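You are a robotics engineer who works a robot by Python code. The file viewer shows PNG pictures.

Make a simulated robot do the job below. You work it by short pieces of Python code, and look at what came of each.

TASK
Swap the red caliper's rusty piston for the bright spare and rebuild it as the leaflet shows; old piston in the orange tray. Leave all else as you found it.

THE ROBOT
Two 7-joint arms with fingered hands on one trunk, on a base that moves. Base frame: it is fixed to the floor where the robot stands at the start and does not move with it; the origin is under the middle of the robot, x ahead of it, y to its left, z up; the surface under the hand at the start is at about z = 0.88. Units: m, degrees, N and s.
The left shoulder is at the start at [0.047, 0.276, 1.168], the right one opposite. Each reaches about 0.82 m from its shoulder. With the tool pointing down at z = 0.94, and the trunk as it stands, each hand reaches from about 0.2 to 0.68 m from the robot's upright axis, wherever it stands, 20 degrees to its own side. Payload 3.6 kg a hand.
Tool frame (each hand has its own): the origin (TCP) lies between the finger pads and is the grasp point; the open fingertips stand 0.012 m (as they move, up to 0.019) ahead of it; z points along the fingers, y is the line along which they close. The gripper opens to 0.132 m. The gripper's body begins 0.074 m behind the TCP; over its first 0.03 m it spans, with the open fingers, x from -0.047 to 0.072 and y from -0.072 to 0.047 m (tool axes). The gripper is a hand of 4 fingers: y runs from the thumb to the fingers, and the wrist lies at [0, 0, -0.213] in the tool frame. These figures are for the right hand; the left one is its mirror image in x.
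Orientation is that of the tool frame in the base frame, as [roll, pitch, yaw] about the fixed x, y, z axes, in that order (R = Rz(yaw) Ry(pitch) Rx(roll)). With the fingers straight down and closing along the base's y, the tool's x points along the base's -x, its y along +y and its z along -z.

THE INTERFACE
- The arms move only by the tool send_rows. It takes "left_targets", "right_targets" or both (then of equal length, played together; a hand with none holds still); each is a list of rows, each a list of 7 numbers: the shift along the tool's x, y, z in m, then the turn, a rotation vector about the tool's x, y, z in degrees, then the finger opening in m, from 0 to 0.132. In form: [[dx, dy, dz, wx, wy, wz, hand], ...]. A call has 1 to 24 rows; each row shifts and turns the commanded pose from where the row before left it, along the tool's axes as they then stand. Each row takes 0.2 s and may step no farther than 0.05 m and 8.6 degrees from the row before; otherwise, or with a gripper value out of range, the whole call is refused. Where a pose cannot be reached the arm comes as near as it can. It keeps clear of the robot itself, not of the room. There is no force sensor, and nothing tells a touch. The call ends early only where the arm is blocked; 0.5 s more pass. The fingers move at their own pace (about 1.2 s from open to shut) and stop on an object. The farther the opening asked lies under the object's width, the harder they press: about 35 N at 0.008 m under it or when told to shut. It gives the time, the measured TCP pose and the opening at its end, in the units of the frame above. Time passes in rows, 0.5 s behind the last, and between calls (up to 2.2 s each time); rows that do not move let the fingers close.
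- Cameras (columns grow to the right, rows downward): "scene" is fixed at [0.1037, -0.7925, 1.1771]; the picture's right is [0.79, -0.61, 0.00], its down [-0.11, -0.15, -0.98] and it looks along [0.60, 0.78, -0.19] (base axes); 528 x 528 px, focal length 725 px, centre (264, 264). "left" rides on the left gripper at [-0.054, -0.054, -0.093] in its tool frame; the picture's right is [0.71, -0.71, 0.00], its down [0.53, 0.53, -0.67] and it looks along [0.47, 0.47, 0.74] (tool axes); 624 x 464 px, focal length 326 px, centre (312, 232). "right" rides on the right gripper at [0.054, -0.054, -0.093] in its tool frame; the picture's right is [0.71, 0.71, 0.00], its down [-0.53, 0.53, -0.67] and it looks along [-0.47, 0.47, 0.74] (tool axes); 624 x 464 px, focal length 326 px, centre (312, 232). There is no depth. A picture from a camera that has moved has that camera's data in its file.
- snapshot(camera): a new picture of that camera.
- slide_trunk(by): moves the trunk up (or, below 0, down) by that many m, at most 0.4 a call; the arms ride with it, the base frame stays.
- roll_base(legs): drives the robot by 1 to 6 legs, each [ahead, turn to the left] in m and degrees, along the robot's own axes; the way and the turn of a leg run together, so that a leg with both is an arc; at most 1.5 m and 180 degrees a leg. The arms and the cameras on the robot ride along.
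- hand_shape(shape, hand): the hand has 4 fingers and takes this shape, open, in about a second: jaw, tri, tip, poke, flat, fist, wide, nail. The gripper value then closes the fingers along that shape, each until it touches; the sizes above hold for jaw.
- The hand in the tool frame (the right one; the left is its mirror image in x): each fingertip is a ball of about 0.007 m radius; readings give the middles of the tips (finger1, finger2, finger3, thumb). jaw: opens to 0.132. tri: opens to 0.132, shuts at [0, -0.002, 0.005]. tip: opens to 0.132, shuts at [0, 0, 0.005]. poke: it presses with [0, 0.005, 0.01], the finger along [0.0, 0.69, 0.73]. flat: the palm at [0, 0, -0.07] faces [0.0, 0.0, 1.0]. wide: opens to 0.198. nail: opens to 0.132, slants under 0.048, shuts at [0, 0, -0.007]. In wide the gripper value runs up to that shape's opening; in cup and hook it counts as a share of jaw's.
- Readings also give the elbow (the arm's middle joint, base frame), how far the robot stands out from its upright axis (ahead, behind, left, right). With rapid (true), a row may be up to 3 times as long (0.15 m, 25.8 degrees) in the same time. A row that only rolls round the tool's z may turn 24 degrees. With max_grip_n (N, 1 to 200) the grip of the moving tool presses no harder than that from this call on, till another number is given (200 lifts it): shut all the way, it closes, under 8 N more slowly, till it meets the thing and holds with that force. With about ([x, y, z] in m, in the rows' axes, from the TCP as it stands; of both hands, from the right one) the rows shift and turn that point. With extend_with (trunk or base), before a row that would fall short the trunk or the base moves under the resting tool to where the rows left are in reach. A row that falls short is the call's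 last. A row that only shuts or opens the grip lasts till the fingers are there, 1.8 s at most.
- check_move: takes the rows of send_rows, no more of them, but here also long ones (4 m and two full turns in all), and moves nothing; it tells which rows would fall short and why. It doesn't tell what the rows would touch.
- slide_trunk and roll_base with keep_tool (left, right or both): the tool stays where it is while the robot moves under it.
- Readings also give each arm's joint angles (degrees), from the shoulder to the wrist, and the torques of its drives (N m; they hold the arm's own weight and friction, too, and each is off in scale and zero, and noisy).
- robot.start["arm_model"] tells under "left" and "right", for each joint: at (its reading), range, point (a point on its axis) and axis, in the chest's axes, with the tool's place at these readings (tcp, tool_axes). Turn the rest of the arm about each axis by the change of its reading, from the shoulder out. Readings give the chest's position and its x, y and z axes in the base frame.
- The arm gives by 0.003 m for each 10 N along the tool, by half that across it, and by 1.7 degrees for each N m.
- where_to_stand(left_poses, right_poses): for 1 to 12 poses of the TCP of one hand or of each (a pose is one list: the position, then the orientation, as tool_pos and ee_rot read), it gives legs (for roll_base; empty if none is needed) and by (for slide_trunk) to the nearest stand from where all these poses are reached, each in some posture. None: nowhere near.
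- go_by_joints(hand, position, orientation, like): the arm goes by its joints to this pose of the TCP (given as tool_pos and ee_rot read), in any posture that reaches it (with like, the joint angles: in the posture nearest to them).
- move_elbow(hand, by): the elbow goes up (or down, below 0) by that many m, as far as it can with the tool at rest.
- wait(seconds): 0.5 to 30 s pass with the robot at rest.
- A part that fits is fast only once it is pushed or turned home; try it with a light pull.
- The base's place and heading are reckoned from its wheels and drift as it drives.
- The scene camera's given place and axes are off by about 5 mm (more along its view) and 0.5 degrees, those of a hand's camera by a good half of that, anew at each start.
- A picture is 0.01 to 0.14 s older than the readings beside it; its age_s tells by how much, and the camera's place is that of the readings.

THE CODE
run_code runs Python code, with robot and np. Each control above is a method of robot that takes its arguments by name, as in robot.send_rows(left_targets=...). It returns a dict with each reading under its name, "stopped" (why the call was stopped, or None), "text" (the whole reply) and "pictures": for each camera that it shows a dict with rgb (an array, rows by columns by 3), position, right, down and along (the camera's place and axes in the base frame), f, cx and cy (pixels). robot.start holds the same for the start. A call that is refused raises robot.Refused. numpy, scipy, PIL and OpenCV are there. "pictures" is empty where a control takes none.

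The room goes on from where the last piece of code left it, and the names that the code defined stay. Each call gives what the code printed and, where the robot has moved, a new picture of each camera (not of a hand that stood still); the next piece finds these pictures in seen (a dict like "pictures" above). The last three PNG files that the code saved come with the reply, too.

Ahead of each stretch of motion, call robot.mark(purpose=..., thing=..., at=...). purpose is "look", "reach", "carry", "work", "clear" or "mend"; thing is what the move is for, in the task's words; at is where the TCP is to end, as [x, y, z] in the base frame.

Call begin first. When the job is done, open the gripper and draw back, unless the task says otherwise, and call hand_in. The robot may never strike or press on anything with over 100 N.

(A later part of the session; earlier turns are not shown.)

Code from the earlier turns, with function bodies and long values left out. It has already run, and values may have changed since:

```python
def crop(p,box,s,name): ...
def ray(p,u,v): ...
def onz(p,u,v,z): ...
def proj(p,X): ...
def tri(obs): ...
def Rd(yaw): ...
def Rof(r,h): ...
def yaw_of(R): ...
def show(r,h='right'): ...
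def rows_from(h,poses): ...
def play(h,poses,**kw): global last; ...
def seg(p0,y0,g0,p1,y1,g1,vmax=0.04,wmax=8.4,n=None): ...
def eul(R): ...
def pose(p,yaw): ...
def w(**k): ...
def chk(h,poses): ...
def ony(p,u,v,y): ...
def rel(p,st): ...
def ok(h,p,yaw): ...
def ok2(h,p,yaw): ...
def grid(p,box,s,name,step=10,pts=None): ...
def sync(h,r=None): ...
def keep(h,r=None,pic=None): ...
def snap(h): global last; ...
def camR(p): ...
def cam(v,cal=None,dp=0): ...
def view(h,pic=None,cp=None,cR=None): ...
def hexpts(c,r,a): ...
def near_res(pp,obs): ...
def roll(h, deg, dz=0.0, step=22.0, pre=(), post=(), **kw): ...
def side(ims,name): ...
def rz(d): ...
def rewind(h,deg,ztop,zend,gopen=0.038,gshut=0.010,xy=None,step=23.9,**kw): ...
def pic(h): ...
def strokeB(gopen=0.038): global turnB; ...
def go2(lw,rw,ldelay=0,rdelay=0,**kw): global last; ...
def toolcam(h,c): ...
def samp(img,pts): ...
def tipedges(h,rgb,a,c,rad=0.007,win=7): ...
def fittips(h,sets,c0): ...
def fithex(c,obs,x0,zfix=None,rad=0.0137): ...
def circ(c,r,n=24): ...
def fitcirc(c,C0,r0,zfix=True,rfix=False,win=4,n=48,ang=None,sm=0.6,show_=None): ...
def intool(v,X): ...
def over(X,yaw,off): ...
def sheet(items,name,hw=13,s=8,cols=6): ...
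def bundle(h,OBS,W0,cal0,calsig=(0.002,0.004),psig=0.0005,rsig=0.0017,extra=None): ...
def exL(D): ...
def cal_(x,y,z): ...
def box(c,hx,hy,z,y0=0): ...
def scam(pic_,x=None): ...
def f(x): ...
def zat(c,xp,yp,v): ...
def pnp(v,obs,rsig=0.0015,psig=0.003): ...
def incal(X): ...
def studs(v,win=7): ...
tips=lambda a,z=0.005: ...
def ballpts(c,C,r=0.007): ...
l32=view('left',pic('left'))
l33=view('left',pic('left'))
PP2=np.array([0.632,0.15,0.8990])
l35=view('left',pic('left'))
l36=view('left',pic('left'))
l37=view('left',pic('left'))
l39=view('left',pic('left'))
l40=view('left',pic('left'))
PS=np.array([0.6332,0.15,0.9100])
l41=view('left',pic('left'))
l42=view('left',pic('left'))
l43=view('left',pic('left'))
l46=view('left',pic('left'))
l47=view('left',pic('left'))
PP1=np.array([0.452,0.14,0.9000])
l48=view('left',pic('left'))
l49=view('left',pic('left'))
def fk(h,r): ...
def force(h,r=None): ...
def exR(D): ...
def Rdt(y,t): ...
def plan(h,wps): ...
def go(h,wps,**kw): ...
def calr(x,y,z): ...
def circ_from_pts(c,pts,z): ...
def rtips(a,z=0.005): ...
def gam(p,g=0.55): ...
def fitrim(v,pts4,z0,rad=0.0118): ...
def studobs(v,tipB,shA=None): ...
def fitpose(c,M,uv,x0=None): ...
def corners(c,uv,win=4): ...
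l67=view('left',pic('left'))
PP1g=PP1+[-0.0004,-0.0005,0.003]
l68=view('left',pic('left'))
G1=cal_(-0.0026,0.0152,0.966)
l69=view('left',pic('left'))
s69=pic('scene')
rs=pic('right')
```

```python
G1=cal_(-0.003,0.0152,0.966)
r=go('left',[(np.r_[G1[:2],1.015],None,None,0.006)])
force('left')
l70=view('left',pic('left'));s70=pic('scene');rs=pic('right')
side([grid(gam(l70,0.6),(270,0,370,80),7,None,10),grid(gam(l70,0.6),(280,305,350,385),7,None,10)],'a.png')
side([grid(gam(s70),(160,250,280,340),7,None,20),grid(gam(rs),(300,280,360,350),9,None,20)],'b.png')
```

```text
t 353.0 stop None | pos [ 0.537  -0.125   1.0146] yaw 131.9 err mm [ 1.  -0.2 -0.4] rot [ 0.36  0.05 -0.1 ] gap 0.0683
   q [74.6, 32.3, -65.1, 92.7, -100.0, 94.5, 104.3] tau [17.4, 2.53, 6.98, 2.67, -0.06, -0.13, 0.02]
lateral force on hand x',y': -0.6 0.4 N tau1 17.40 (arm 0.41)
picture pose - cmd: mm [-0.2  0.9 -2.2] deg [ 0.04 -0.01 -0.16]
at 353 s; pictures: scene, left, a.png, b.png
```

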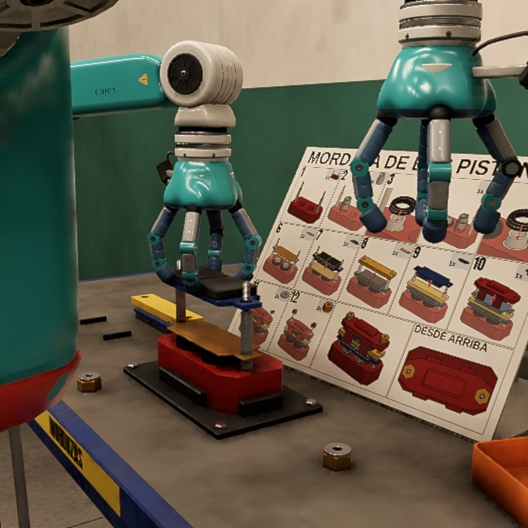

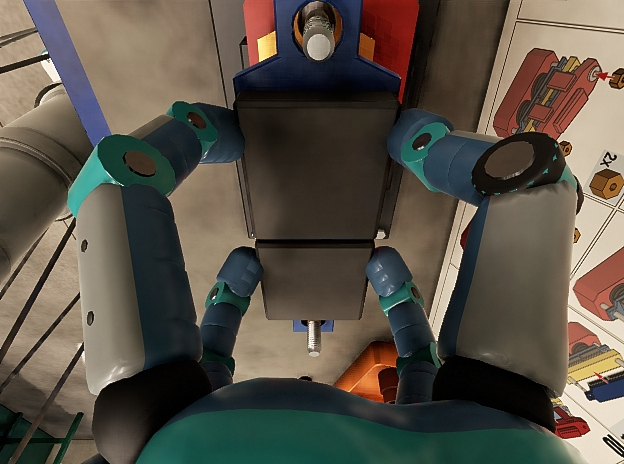

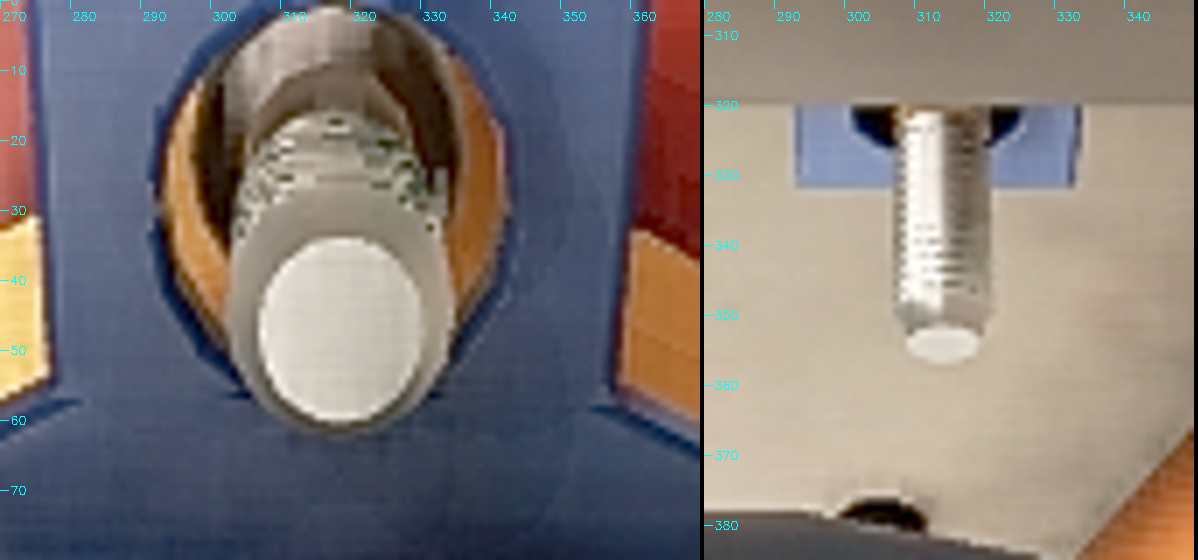

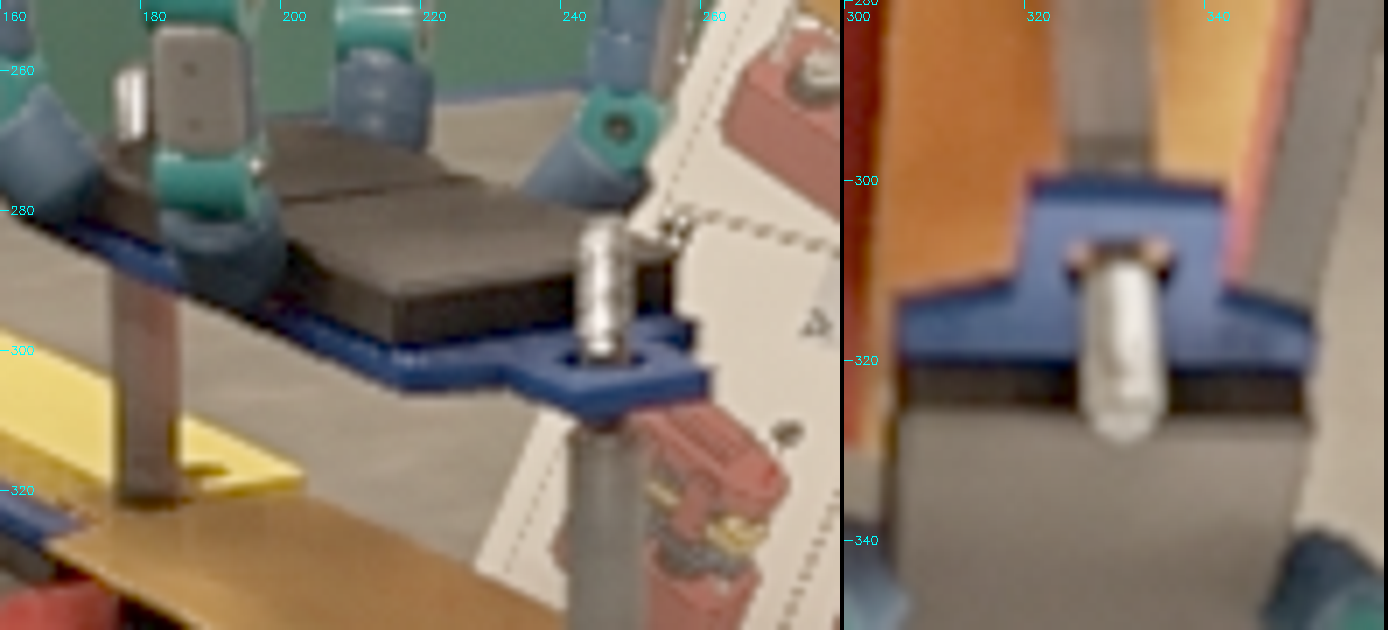

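```python
r=go('left',[(np.r_[G1[:2],1.003],None,None,0.003)])
force('left');t1=r['left_joint torques'][0]
if t1>16.0:
    r=go('left',[(np.r_[G1[:2],0.972],None,None,0.006),(np.r_[G1[:2],0.9645],None,None,0.003)])
    force('left')
l71=view('left',pic('left'));s71=pic('scene')
side([grid(gam(l46,0.7),(180,0,450,400),2.3,None,20),grid(gam(l71,0.7),(180,0,450,400),2.3,None,20)],'a.png')
side([grid(gam(s71),(140,270,280,380),7,None,20)],'b.png')
```

```text
t 354.1 stop None | pos [ 0.5359 -0.1255  1.003 ] yaw 131.9 err mm [-0.1 -0.7  0. ] rot [ 0.29  0.13 -0.1 ] gap 0.0683
   q [73.6, 31.9, -65.9, 92.3, -101.1, 93.4, 104.1] tau [16.89, 3.68, 6.76, 3.15, -0.03, -0.06, 0.08]
lateral force on hand x',y': -0.3 0.2 N tau1 16.89 (arm 0.41)
t 356.4 stop None | pos [ 0.5387 -0.1262  0.9626] yaw 131.9 err mm [ 2.7 -1.4 -1.9] rot [ 0.07 -0.07 -0.1 ] gap 0.0682
   q [70.5, 30.6, -68.3, 90.4, -104.4, 89.8, 103.1] tau [16.05, 3.27, 6.21, 3.33, -0.03, -0.05, -0.02]
lateral force on hand x',y': -0.2 0.1 N tau1 16.05 (arm 0.41)
picture pose - cmd: mm [ 1.6  0.  -1.4] deg [-0.   -0.03 -0.05]
at 356 s; pictures: scene, left, a.png, b.png
```

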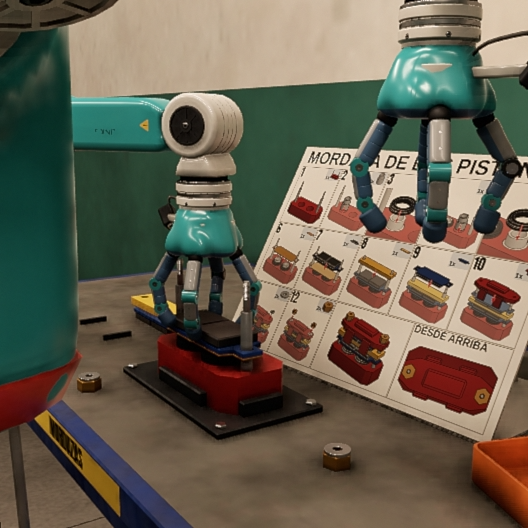

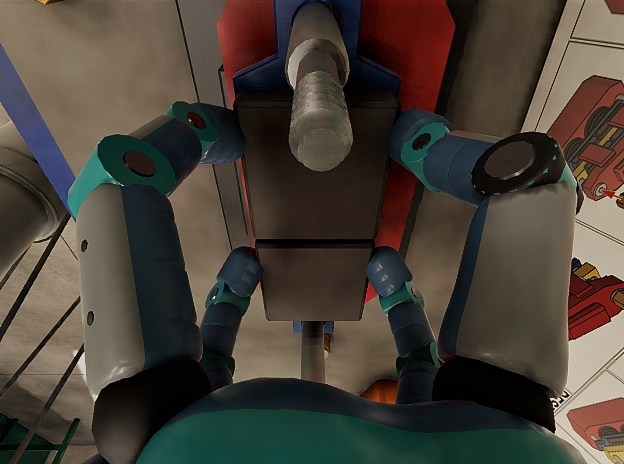

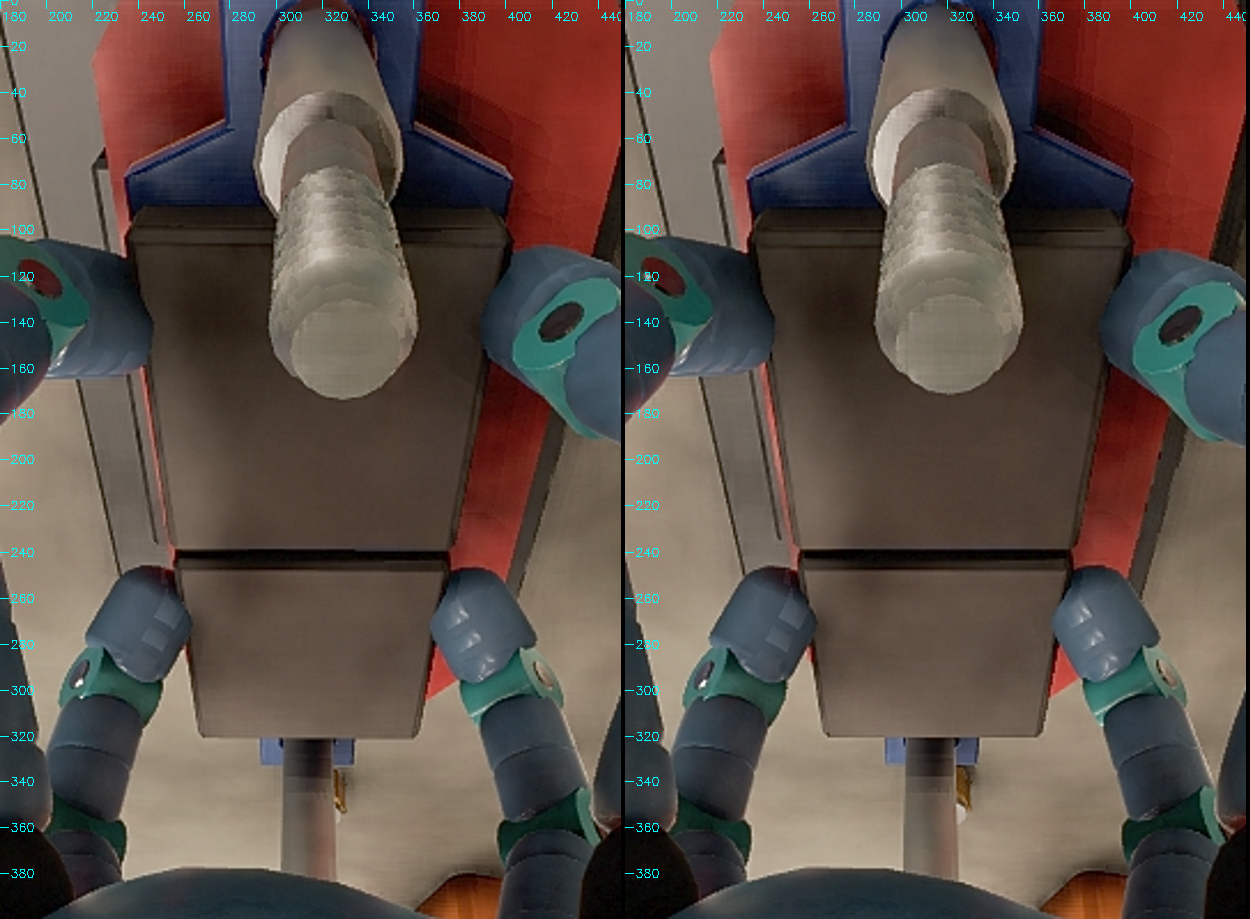

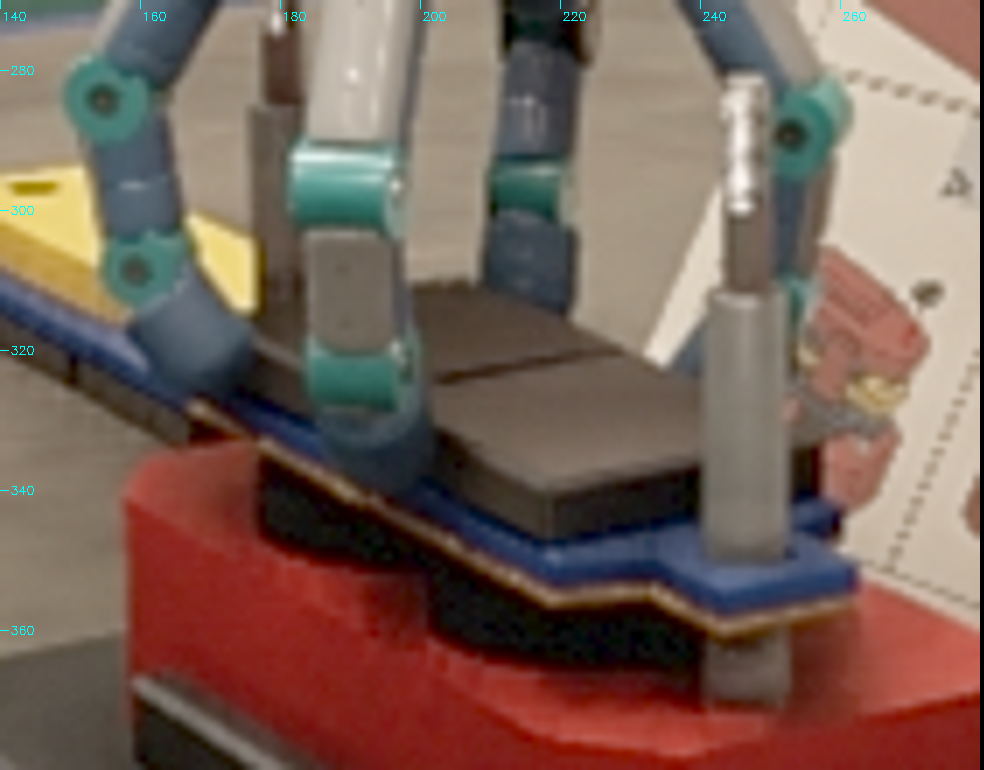

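```python
for nm_ in ['l38','l39','l40','l41','l42','l43','l44']:
    v_=globals()[nm_];print(nm_,v_['cp'].round(4),incal(v_['cp']))
robot.mark(purpose='clear',thing='lower pad',at=list(np.r_[G1[:2],1.045]))
r=go('left',[(None,None,0.088),(np.r_[G1[:2],1.045],None,None,0.03)])
robot.mark(purpose='reach',thing='yellow spacer',at=list(PS))
r=go('left',[([0.57,-0.04,1.05],None,0.08,0.045),(PS+[-0.008,-0.03,0.07],None,0.072,0.045),(PS+[0,0,0.025],None,None,0.025)])
l72=view('left',pic('left'))
side([grid(gam(v_,0.7),(200,0,430,400),1.6,None,20) for v_ in [l39,l40,l41,l42]],'a.png')
side([grid(gam(v_,0.7),(200,0,430,400),2.3,None,20) for v_ in [l43,l72]],'b.png')
```

```text
l38 [ 0.5391 -0.1241  1.    ] [-0.     0.016  1.   ]
l39 [ 0.5378 -0.1247  0.9778] [-0.0012  0.0153  0.9778]
l40 [ 0.5378 -0.1247  0.9898] [-0.0012  0.0153  0.9898]
l41 [0.6332 0.15   0.915 ] [0.0795 0.2947 0.915 ]
l42 [0.6332 0.15   0.91  ] [0.0795 0.2947 0.91  ]
l43 [0.6332 0.15   0.935 ] [0.0795 0.2947 0.935 ]
l44 [ 0.5382 -0.1246  0.988 ] [-8.00e-04  1.55e-02  9.88e-01]
t 358.5 stop None | pos [ 0.538  -0.1274  1.0423] yaw 131.9 err mm [ 2.  -2.6 -2.7] rot [ 0.07 -0.07 -0.1 ] gap 0.0871
   q [77.1, 32.9, -63.4, 93.0, -97.4, 96.7, 104.9] tau [15.1, 3.64, 5.62, 2.52, -0.01, -0.03, -0.04]
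t 361.4 stop None | pos [0.6365 0.1484 0.932 ] yaw 131.9 err mm [ 3.3 -1.6 -3. ] rot [ 0.07 -0.07 -0.1 ] gap 0.0715
   q [68.2, 39.8, -64.7, 46.1, -99.5, 81.5, 49.7] tau [17.85, 4.93, 3.89, 2.45, -0.04, -0.1, 0.0]
picture pose - cmd: mm [ 2.2 -0.4 -2.9] deg [-0.1   0.01 -0.12]
at 361 s; pictures: scene, left, a.png, b.png
```

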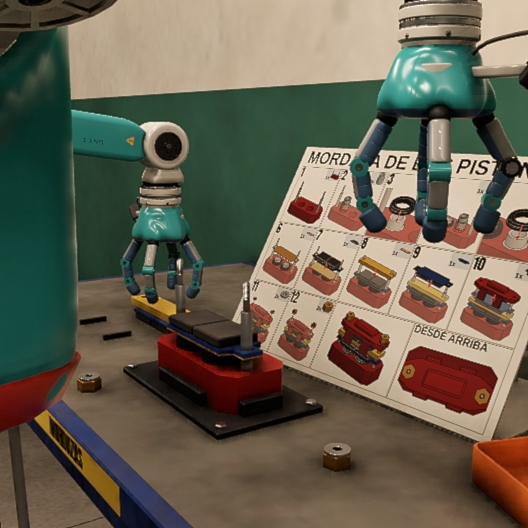

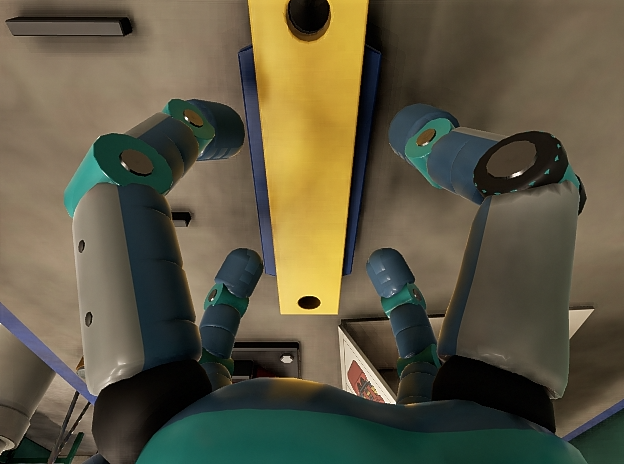

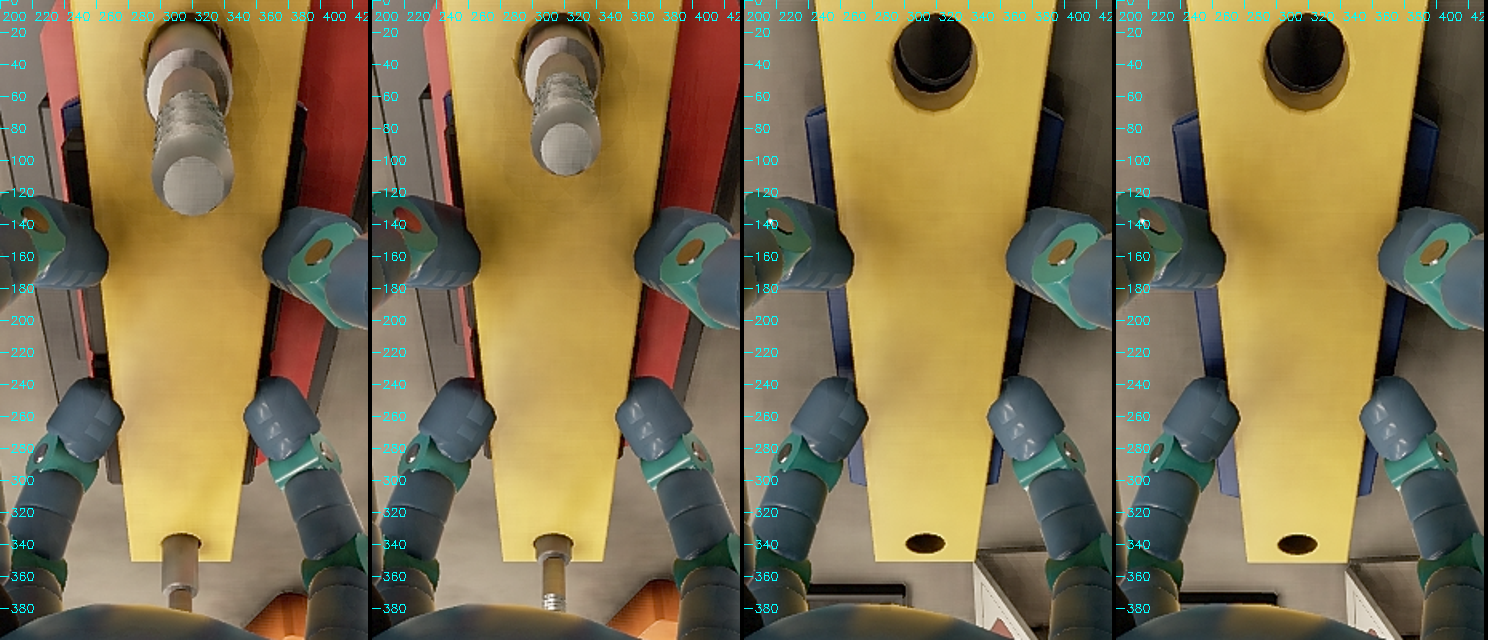

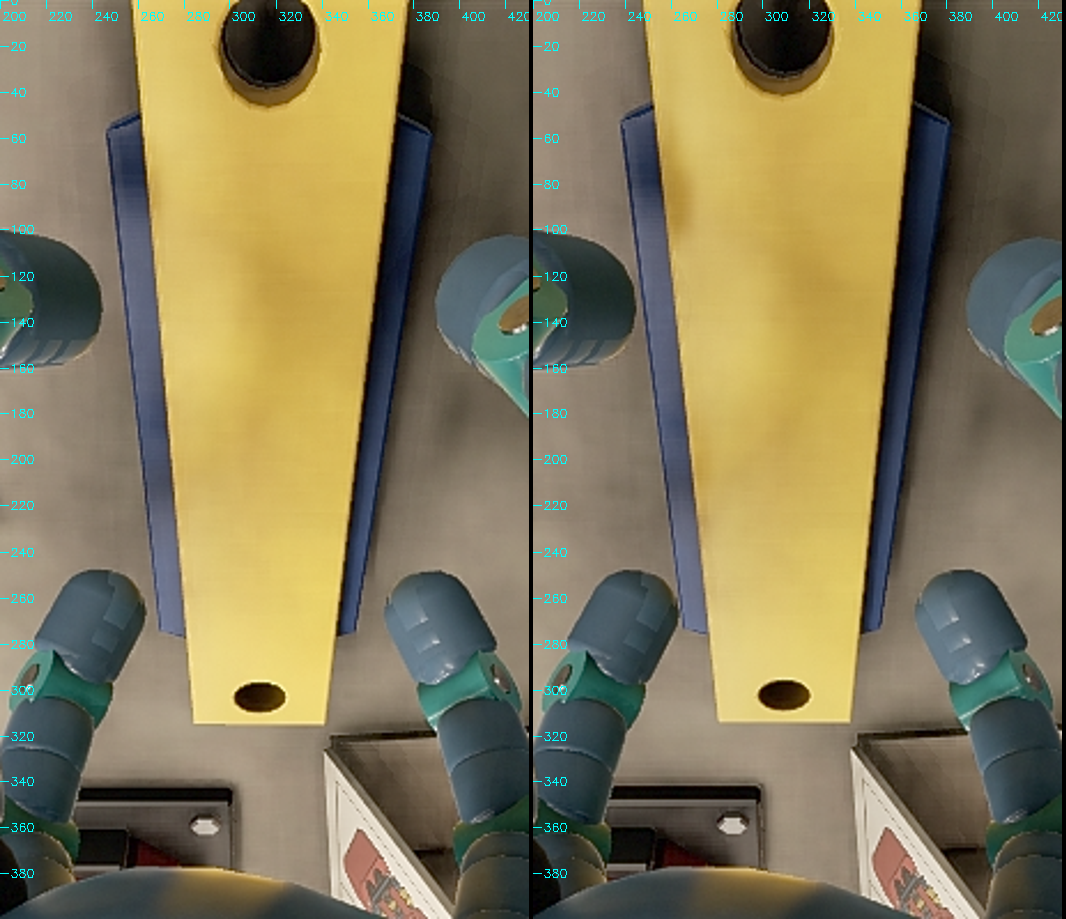

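```python
PSg=PS+[-0.0025,0.0014,0.0028]
robot.mark(purpose='reach',thing='yellow spacer',at=list(PSg))
r=go('left',[(PSg+[0,0,0.006],None,0.068,0.01),(PSg,None,None,0.006)])
l73=view('left',pic('left'))
r=go('left',[(None,None,0.048),(None,None,0.048)],max_grip_n=12)
l74=view('left',pic('left'))
side([grid(gam(v_,0.7),(200,0,430,400),2.1,None,20) for v_ in [l42,l73,l74]],'b.png')
```

```text
t 362.2 stop None | pos [0.6313 0.1497 0.9109] yaw 131.9 err mm [ 0.6 -1.7 -1.9] rot [ 0.14 -0.01 -0.1 ] gap 0.0677
   q [66.4, 39.2, -65.2, 45.5, -100.0, 79.3, 49.3] tau [17.75, 5.18, 3.2, 2.7, -0.04, -0.08, 0.05]
picture pose - cmd: mm [ 0.1 -0.1 -1.7] deg [-0.05 -0.04 -0.1 ]
t 363.7 stop None | pos [0.6315 0.1497 0.9112] yaw 131.9 err mm [ 0.8 -1.7 -1.6] rot [ 0.14 -0.01 -0.1 ] gap 0.0509
   q [66.4, 39.2, -65.2, 45.5, -100.0, 79.3, 49.3] tau [18.04, 5.08, 3.99, 2.25, -0.01, -0.09, 0.02]
picture pose - cmd: mm [ 0.2 -0.1 -1.4] deg [-0.02 -0.06 -0.12]
at 364 s; pictures: scene, left, b.png
```

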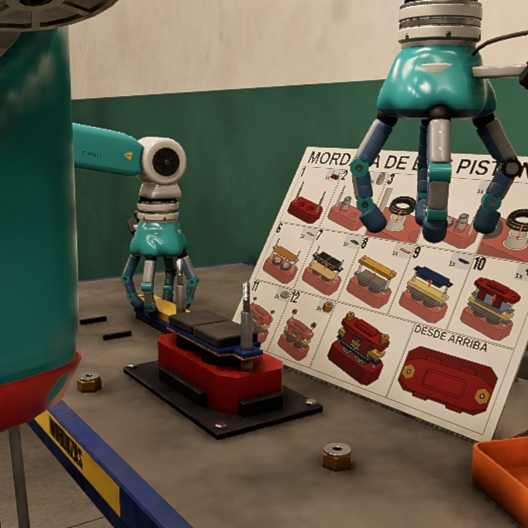

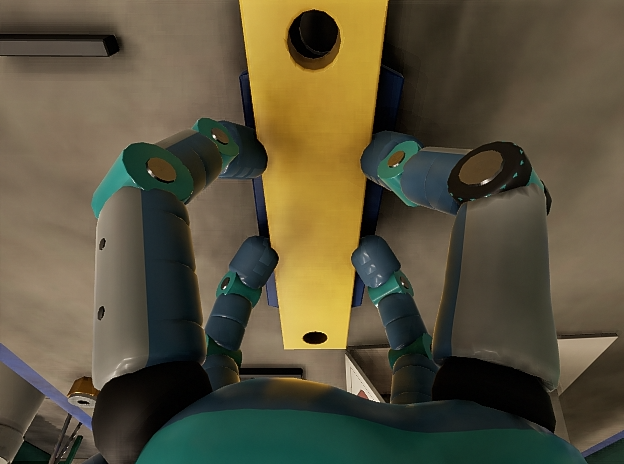

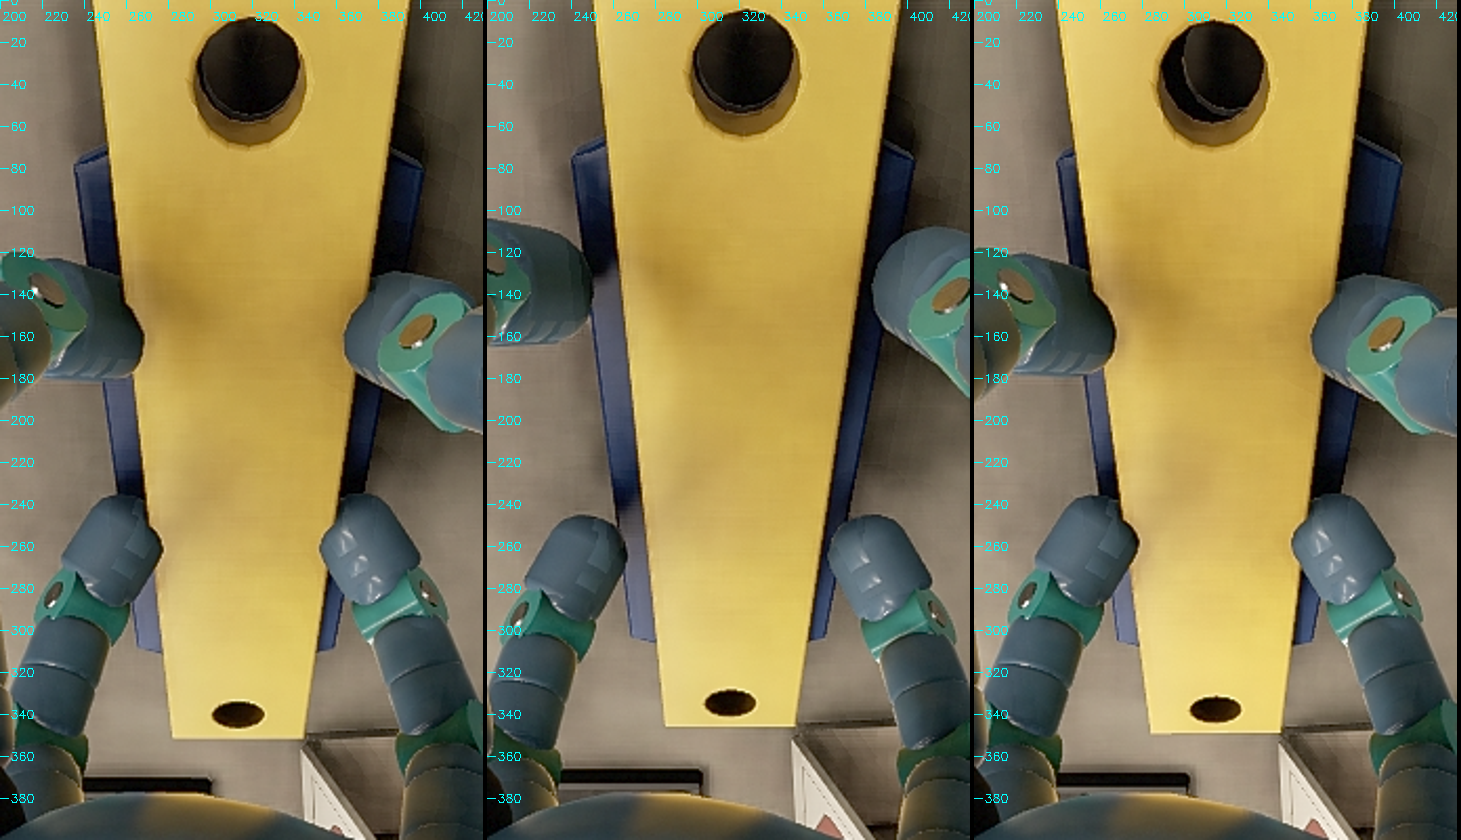

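```python
G2=cal_(-0.0012,0.0155,0.9778)
robot.mark(purpose='carry',thing='yellow spacer',at=list(G2))
r=go('left',[(PSg+[0,0,0.015],None,None,0.01),(PSg+[-0.012,-0.03,0.09],None,None,0.035),([0.585,0.02,1.055],131.1,None,0.04),(np.r_[G2[:2],1.054]+[0.004,0.015,0],None,None,0.035),(np.r_[G2[:2],1.044],None,None,0.008)])
def stackpics(n1=(270,0,370,80),n2=(280,315,350,385),sb=(160,230,280,320),rb=(300,290,365,360)):
    l=view('left',pic('left'));s=pic('scene');rs=pic('right')
    side([grid(gam(l,0.7),n1,7,None,10),grid(gam(l,0.7),n2,8,None,10)],'a.png')
    side([grid(gam(s),sb,7,None,20),grid(gam(rs),rb,9,None,20)],'b.png')
    return l,s
l75,s75=stackpics()
```

```text
t 367.0 stop None | pos [ 0.5393 -0.1247  1.0409] yaw 131.1 err mm [ 1.5 -0.2 -3.1] rot [-0.01 -0.14  0.  ] gap 0.051
   q [77.8, 33.3, -64.6, 92.6, -96.7, 95.5, 103.6] tau [15.65, 3.16, 5.79, 2.73, -0.08, -0.04, 0.08]
picture pose - cmd: mm [ 0.7 -1.1 -2.8] deg [-0.05 -0.07 -0.05]
at 367 s; pictures: scene, left, a.png, b.png
```

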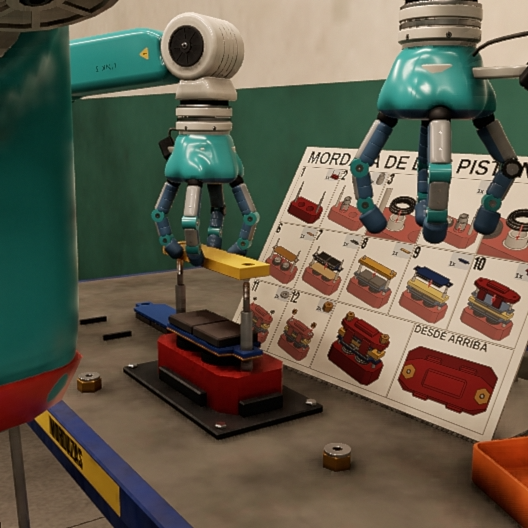

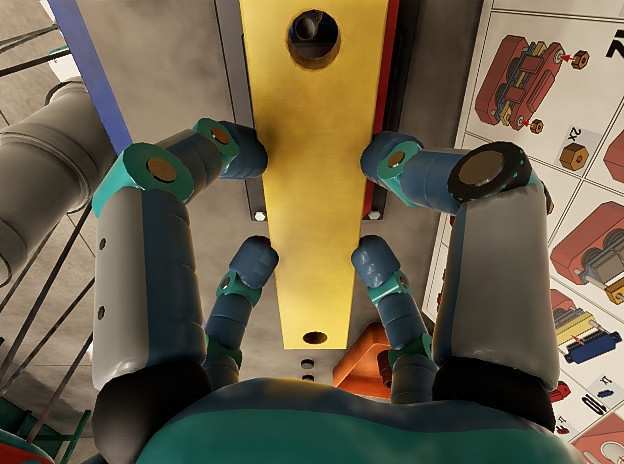

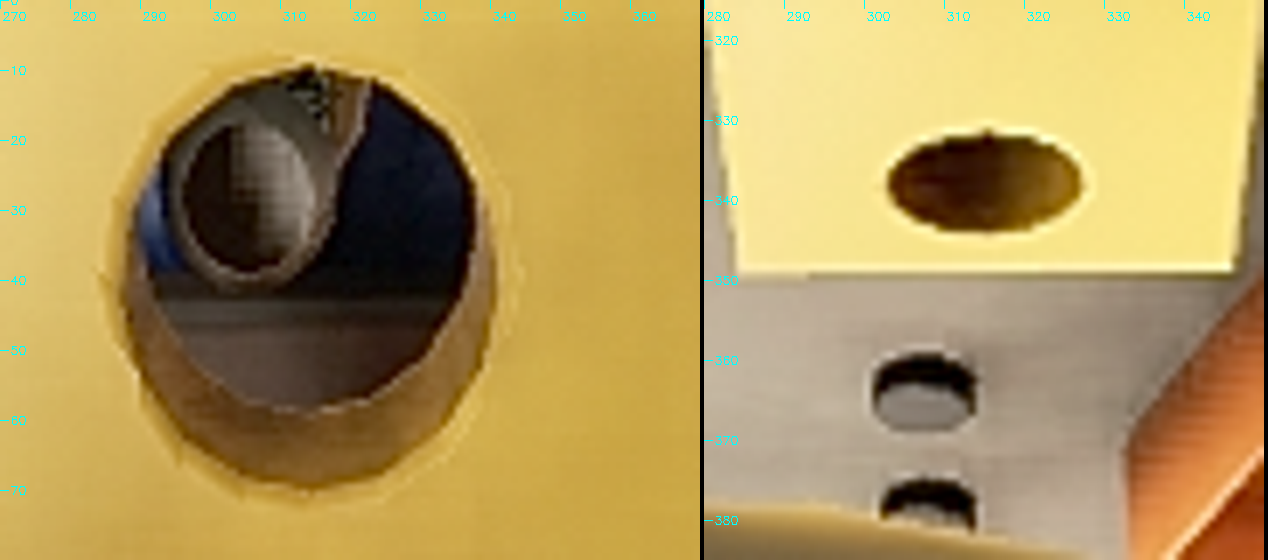

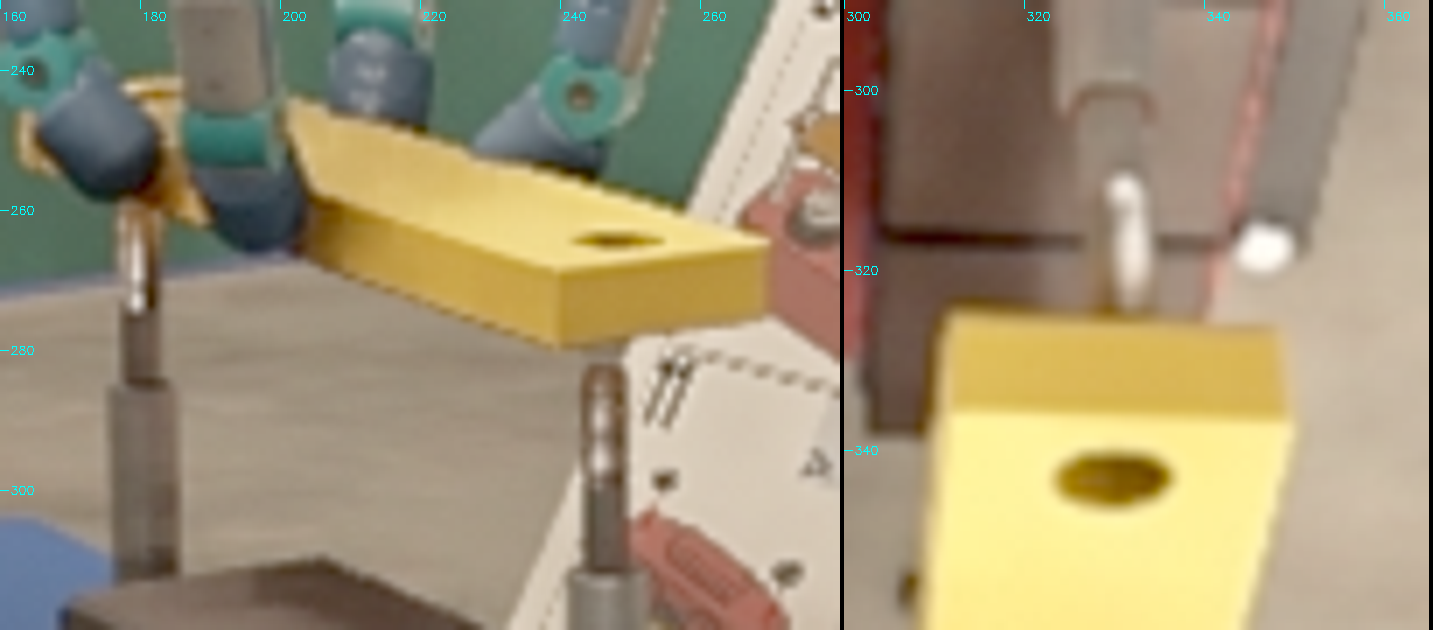

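```python
G2=cal_(-0.0037,0.0153,0.9778)
r=go('left',[(np.r_[G2[:2],1.039],None,None,0.004),(np.r_[G2[:2],1.010],None,None,0.006)])
force('left')
l76,s76=stackpics(sb=(160,250,280,340),rb=(300,280,365,350))
```

```text
t 368.9 stop None | pos [ 0.5372 -0.1259  1.0091] yaw 131.1 err mm [ 1.9 -1.3 -0.9] rot [ 0. -0.  0.] gap 0.0507
   q [75.0, 32.6, -66.7, 92.6, -99.5, 92.8, 103.6] tau [16.48, 3.0, 5.61, 2.52, -0.02, -0.05, -0.05]
lateral force on hand x',y': -0.2 0.2 N tau1 16.48 (arm 0.41)
picture pose - cmd: mm [ 0.6 -0.2 -2.4] deg [-0.02 -0.1  -0.04]
at 369 s; pictures: scene, left, a.png, b.png
```

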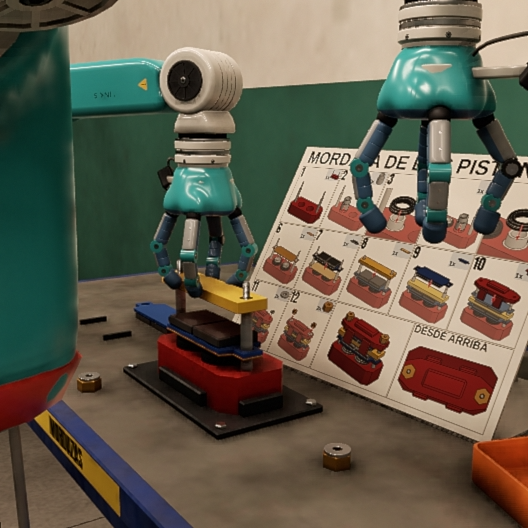

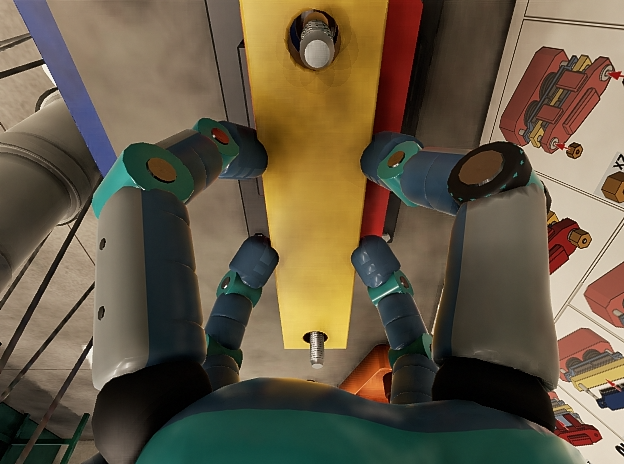

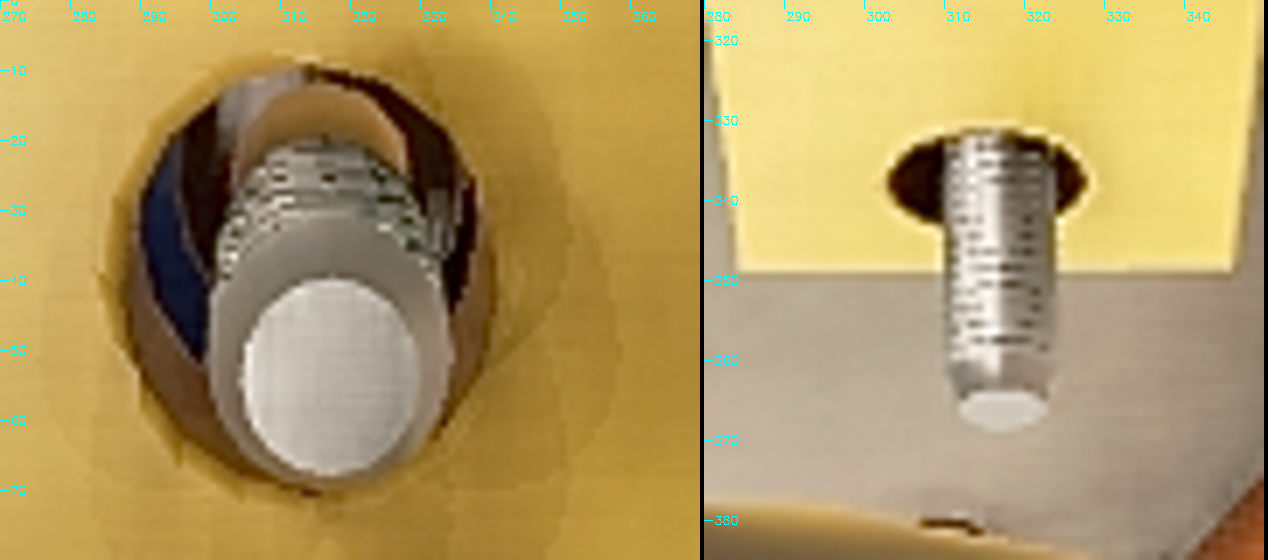

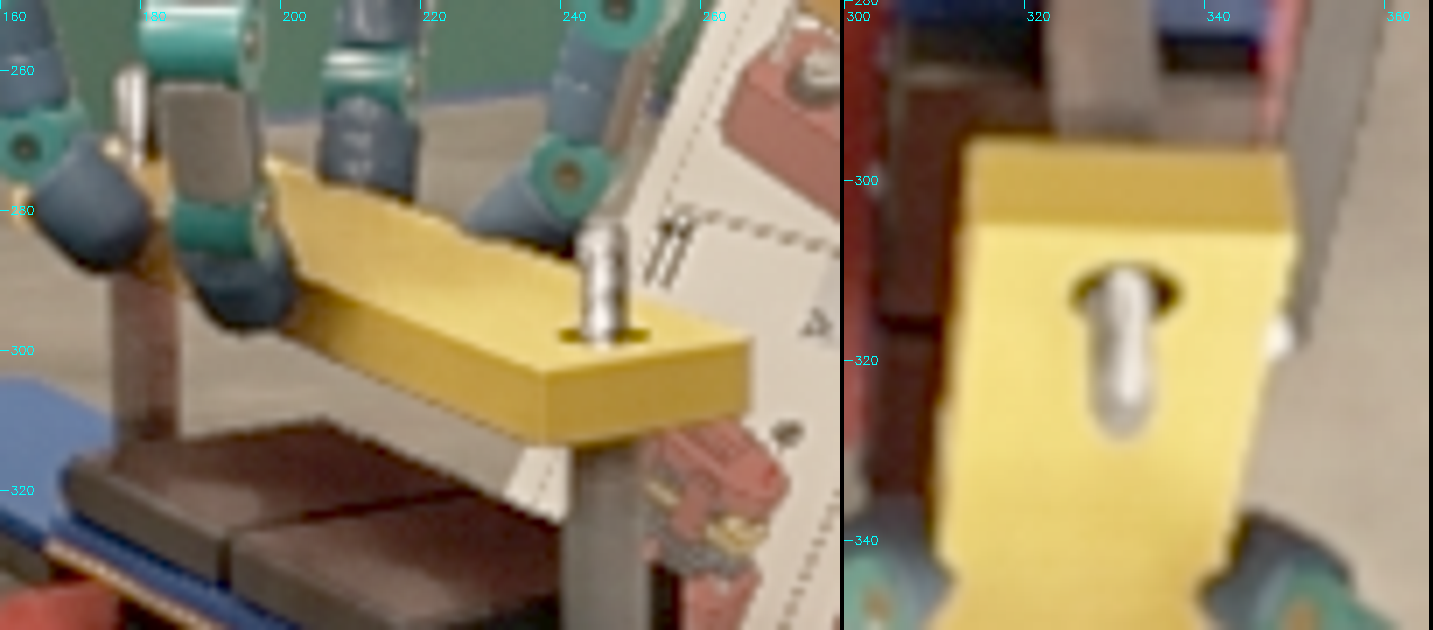

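```python
G2=cal_(-0.0033,0.0158,0.9778)
r=go('left',[(np.r_[G2[:2],0.998],None,None,0.003)])
force('left');t1=r['left_joint torques'][0]
if t1>15.2:
    r=go('left',[(np.r_[G2[:2],0.983],None,None,0.006),(np.r_[G2[:2],0.976],None,None,0.003)])
    force('left')
l77=view('left',pic('left'));s77=pic('scene')
side([grid(gam(l39,0.7),(180,0,450,400),2.3,None,20),grid(gam(l77,0.7),(180,0,450,400),2.3,None,20)],'a.png')
side([grid(gam(s77),(140,270,280,380),7,None,20)],'b.png')
```

```text
t 370.4 stop None | pos [ 0.5376 -0.1251  0.9959] yaw 131.1 err mm [ 1.8 -1.  -2.1] rot [-0.01 -0.14  0.  ] gap 0.0507
   q [74.0, 32.2, -67.6, 92.0, -100.7, 91.6, 103.1] tau [15.88, 2.92, 5.66, 2.73, -0.1, -0.05, 0.04]
lateral force on hand x',y': -0.5 -0.0 N tau1 15.88 (arm 0.41)
t 372.1 stop None | pos [ 0.5377 -0.1258  0.9746] yaw 131.1 err mm [ 1.9 -1.7 -1.4] rot [-0.08 -0.21  0.  ] gap 0.0507
   q [72.3, 31.6, -68.8, 91.4, -102.5, 89.8, 102.9] tau [13.81, 2.89, 4.16, 3.03, 0.22, 0.04, 0.05]
lateral force on hand x',y': 1.0 0.4 N tau1 13.81 (arm 0.41)
picture pose - cmd: mm [ 0.9  0.  -0.8] deg [-0.08 -0.15 -0.04]
at 372 s; pictures: scene, left, a.png, b.png
```

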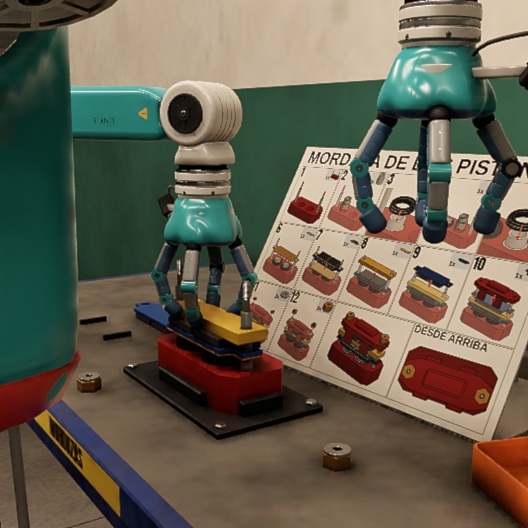

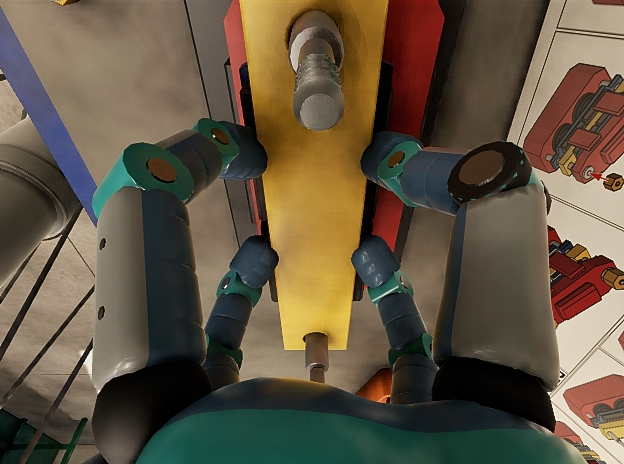

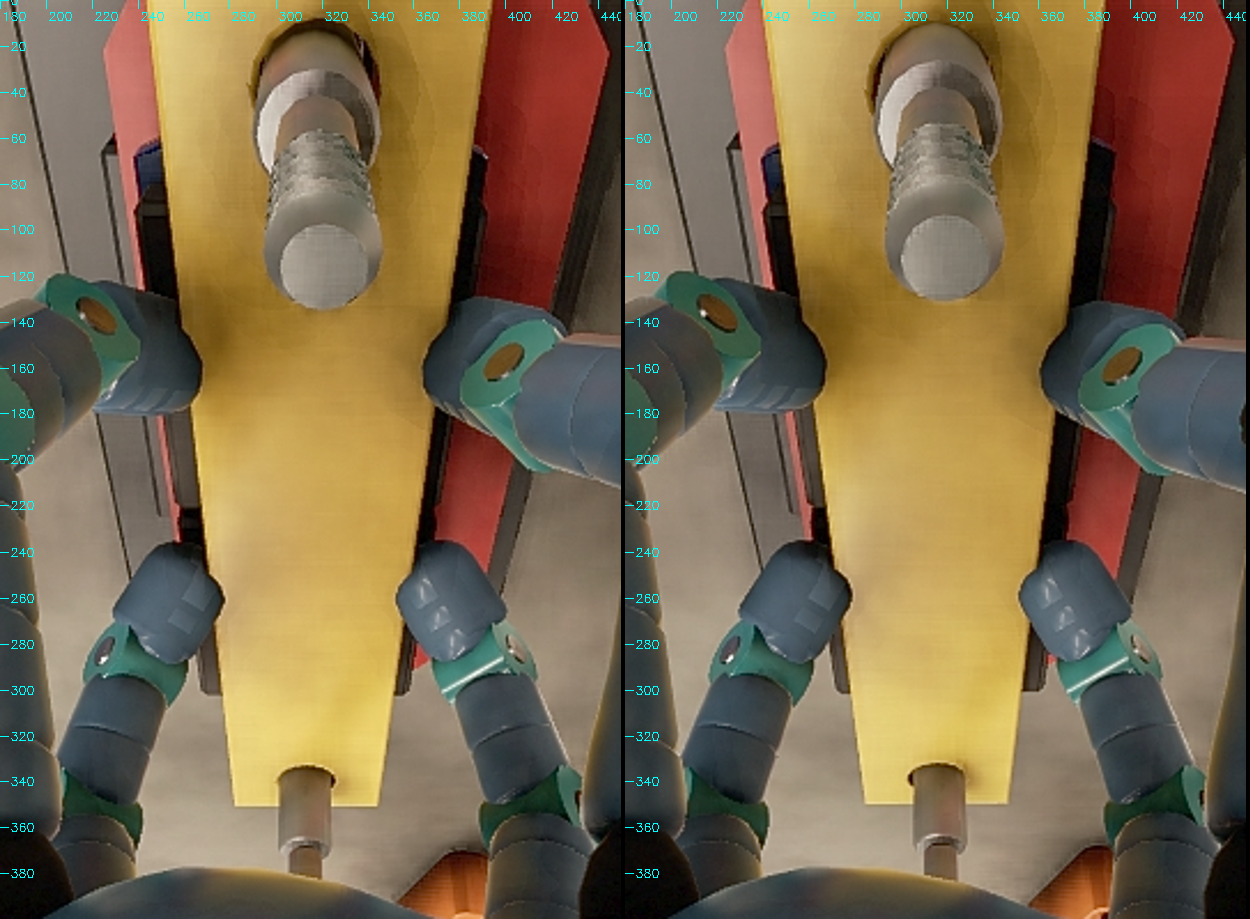

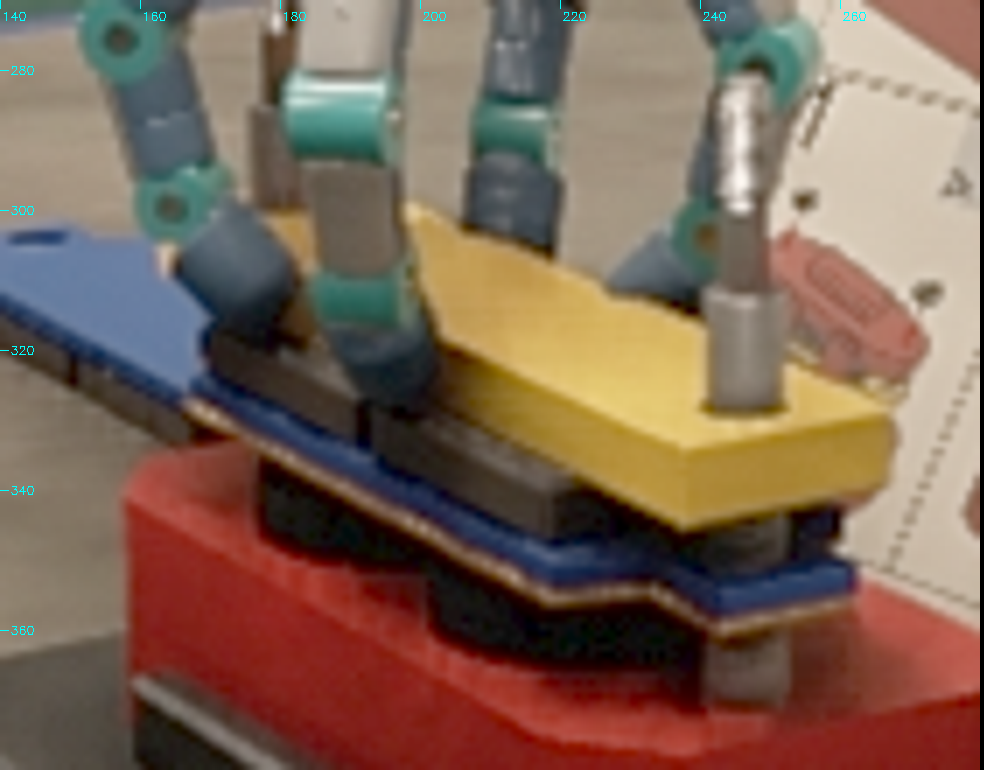

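```python
for nm_ in ['l31','l32','l33','l34','l35','l36','l37']:
    v_=globals()[nm_];print(nm_,v_['cp'].round(4),incal(v_['cp']))
robot.mark(purpose='clear',thing='yellow spacer',at=list(np.r_[G2[:2],1.045]))
r=go('left',[(G2+[0,0,0.0005],None,0.058),(None,None,0.07),(np.r_[G2[:2],1.045],None,0.08,0.03)])
robot.mark(purpose='reach',thing='upper pad',at=list(PP2))
r=go('left',[([0.57,-0.04,1.05],132,0.092,0.045),(PP2+[-0.01,-0.03,0.07],None,None,0.045),(PP2+[-0.002,0.001,0.025],None,None,0.025)])
l78=view('left',pic('left'))
side([grid(gam(v_,0.7),(200,0,430,400),1.6,None,20) for v_ in [l32,l33,l35,l36]],'a.png')
side([grid(gam(v_,0.7),(200,0,430,400),2.3,None,20) for v_ in [l37,l78]],'b.png')
```

```text
l31 [ 0.5395 -0.1246  0.9955] [5.000e-04 1.550e-02 9.955e-01]
l32 [ 0.5393 -0.1249  0.9932] [3.000e-04 1.520e-02 9.932e-01]
l33 [ 0.5393 -0.1249  1.0052] [3.0000e-04 1.5200e-02 1.0052e+00]
l34 [ 0.5375 -0.1248  1.0552] [-0.0015  0.0152  1.0552]
l35 [0.632 0.15  0.903] [0.0783 0.2946 0.903 ]
l36 [0.632  0.15   0.8988] [0.0783 0.2946 0.8988]
l37 [0.632  0.15   0.9238] [0.0783 0.2946 0.9238]
t 374.1 stop None | pos [ 0.5366 -0.1239  1.0421] yaw 131.1 err mm [ 0.8  0.2 -2.9] rot [-0.01 -0.14  0.  ] gap 0.0792
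   q [77.7, 33.9, -64.6, 93.8, -96.4, 95.5, 104.3] tau [15.41, 3.29, 5.5, 2.21, 0.0, 0.03, 0.0]
t 376.8 stop None | pos [0.6293 0.1486 0.923 ] yaw 132.1 err mm [-0.7 -2.4 -0.8] rot [-0.2   0.22  0.1 ] gap 0.0894
   q [67.3, 40.8, -66.0, 48.0, -98.6, 80.3, 50.7] tau [17.01, 5.11, 4.06, 1.51, -0.06, -0.08, -0.04]
picture pose - cmd: mm [-0.9 -1.3 -1.7] deg [-0.14  0.15  0.11]
at 377 s; pictures: scene, left, a.png, b.png
```

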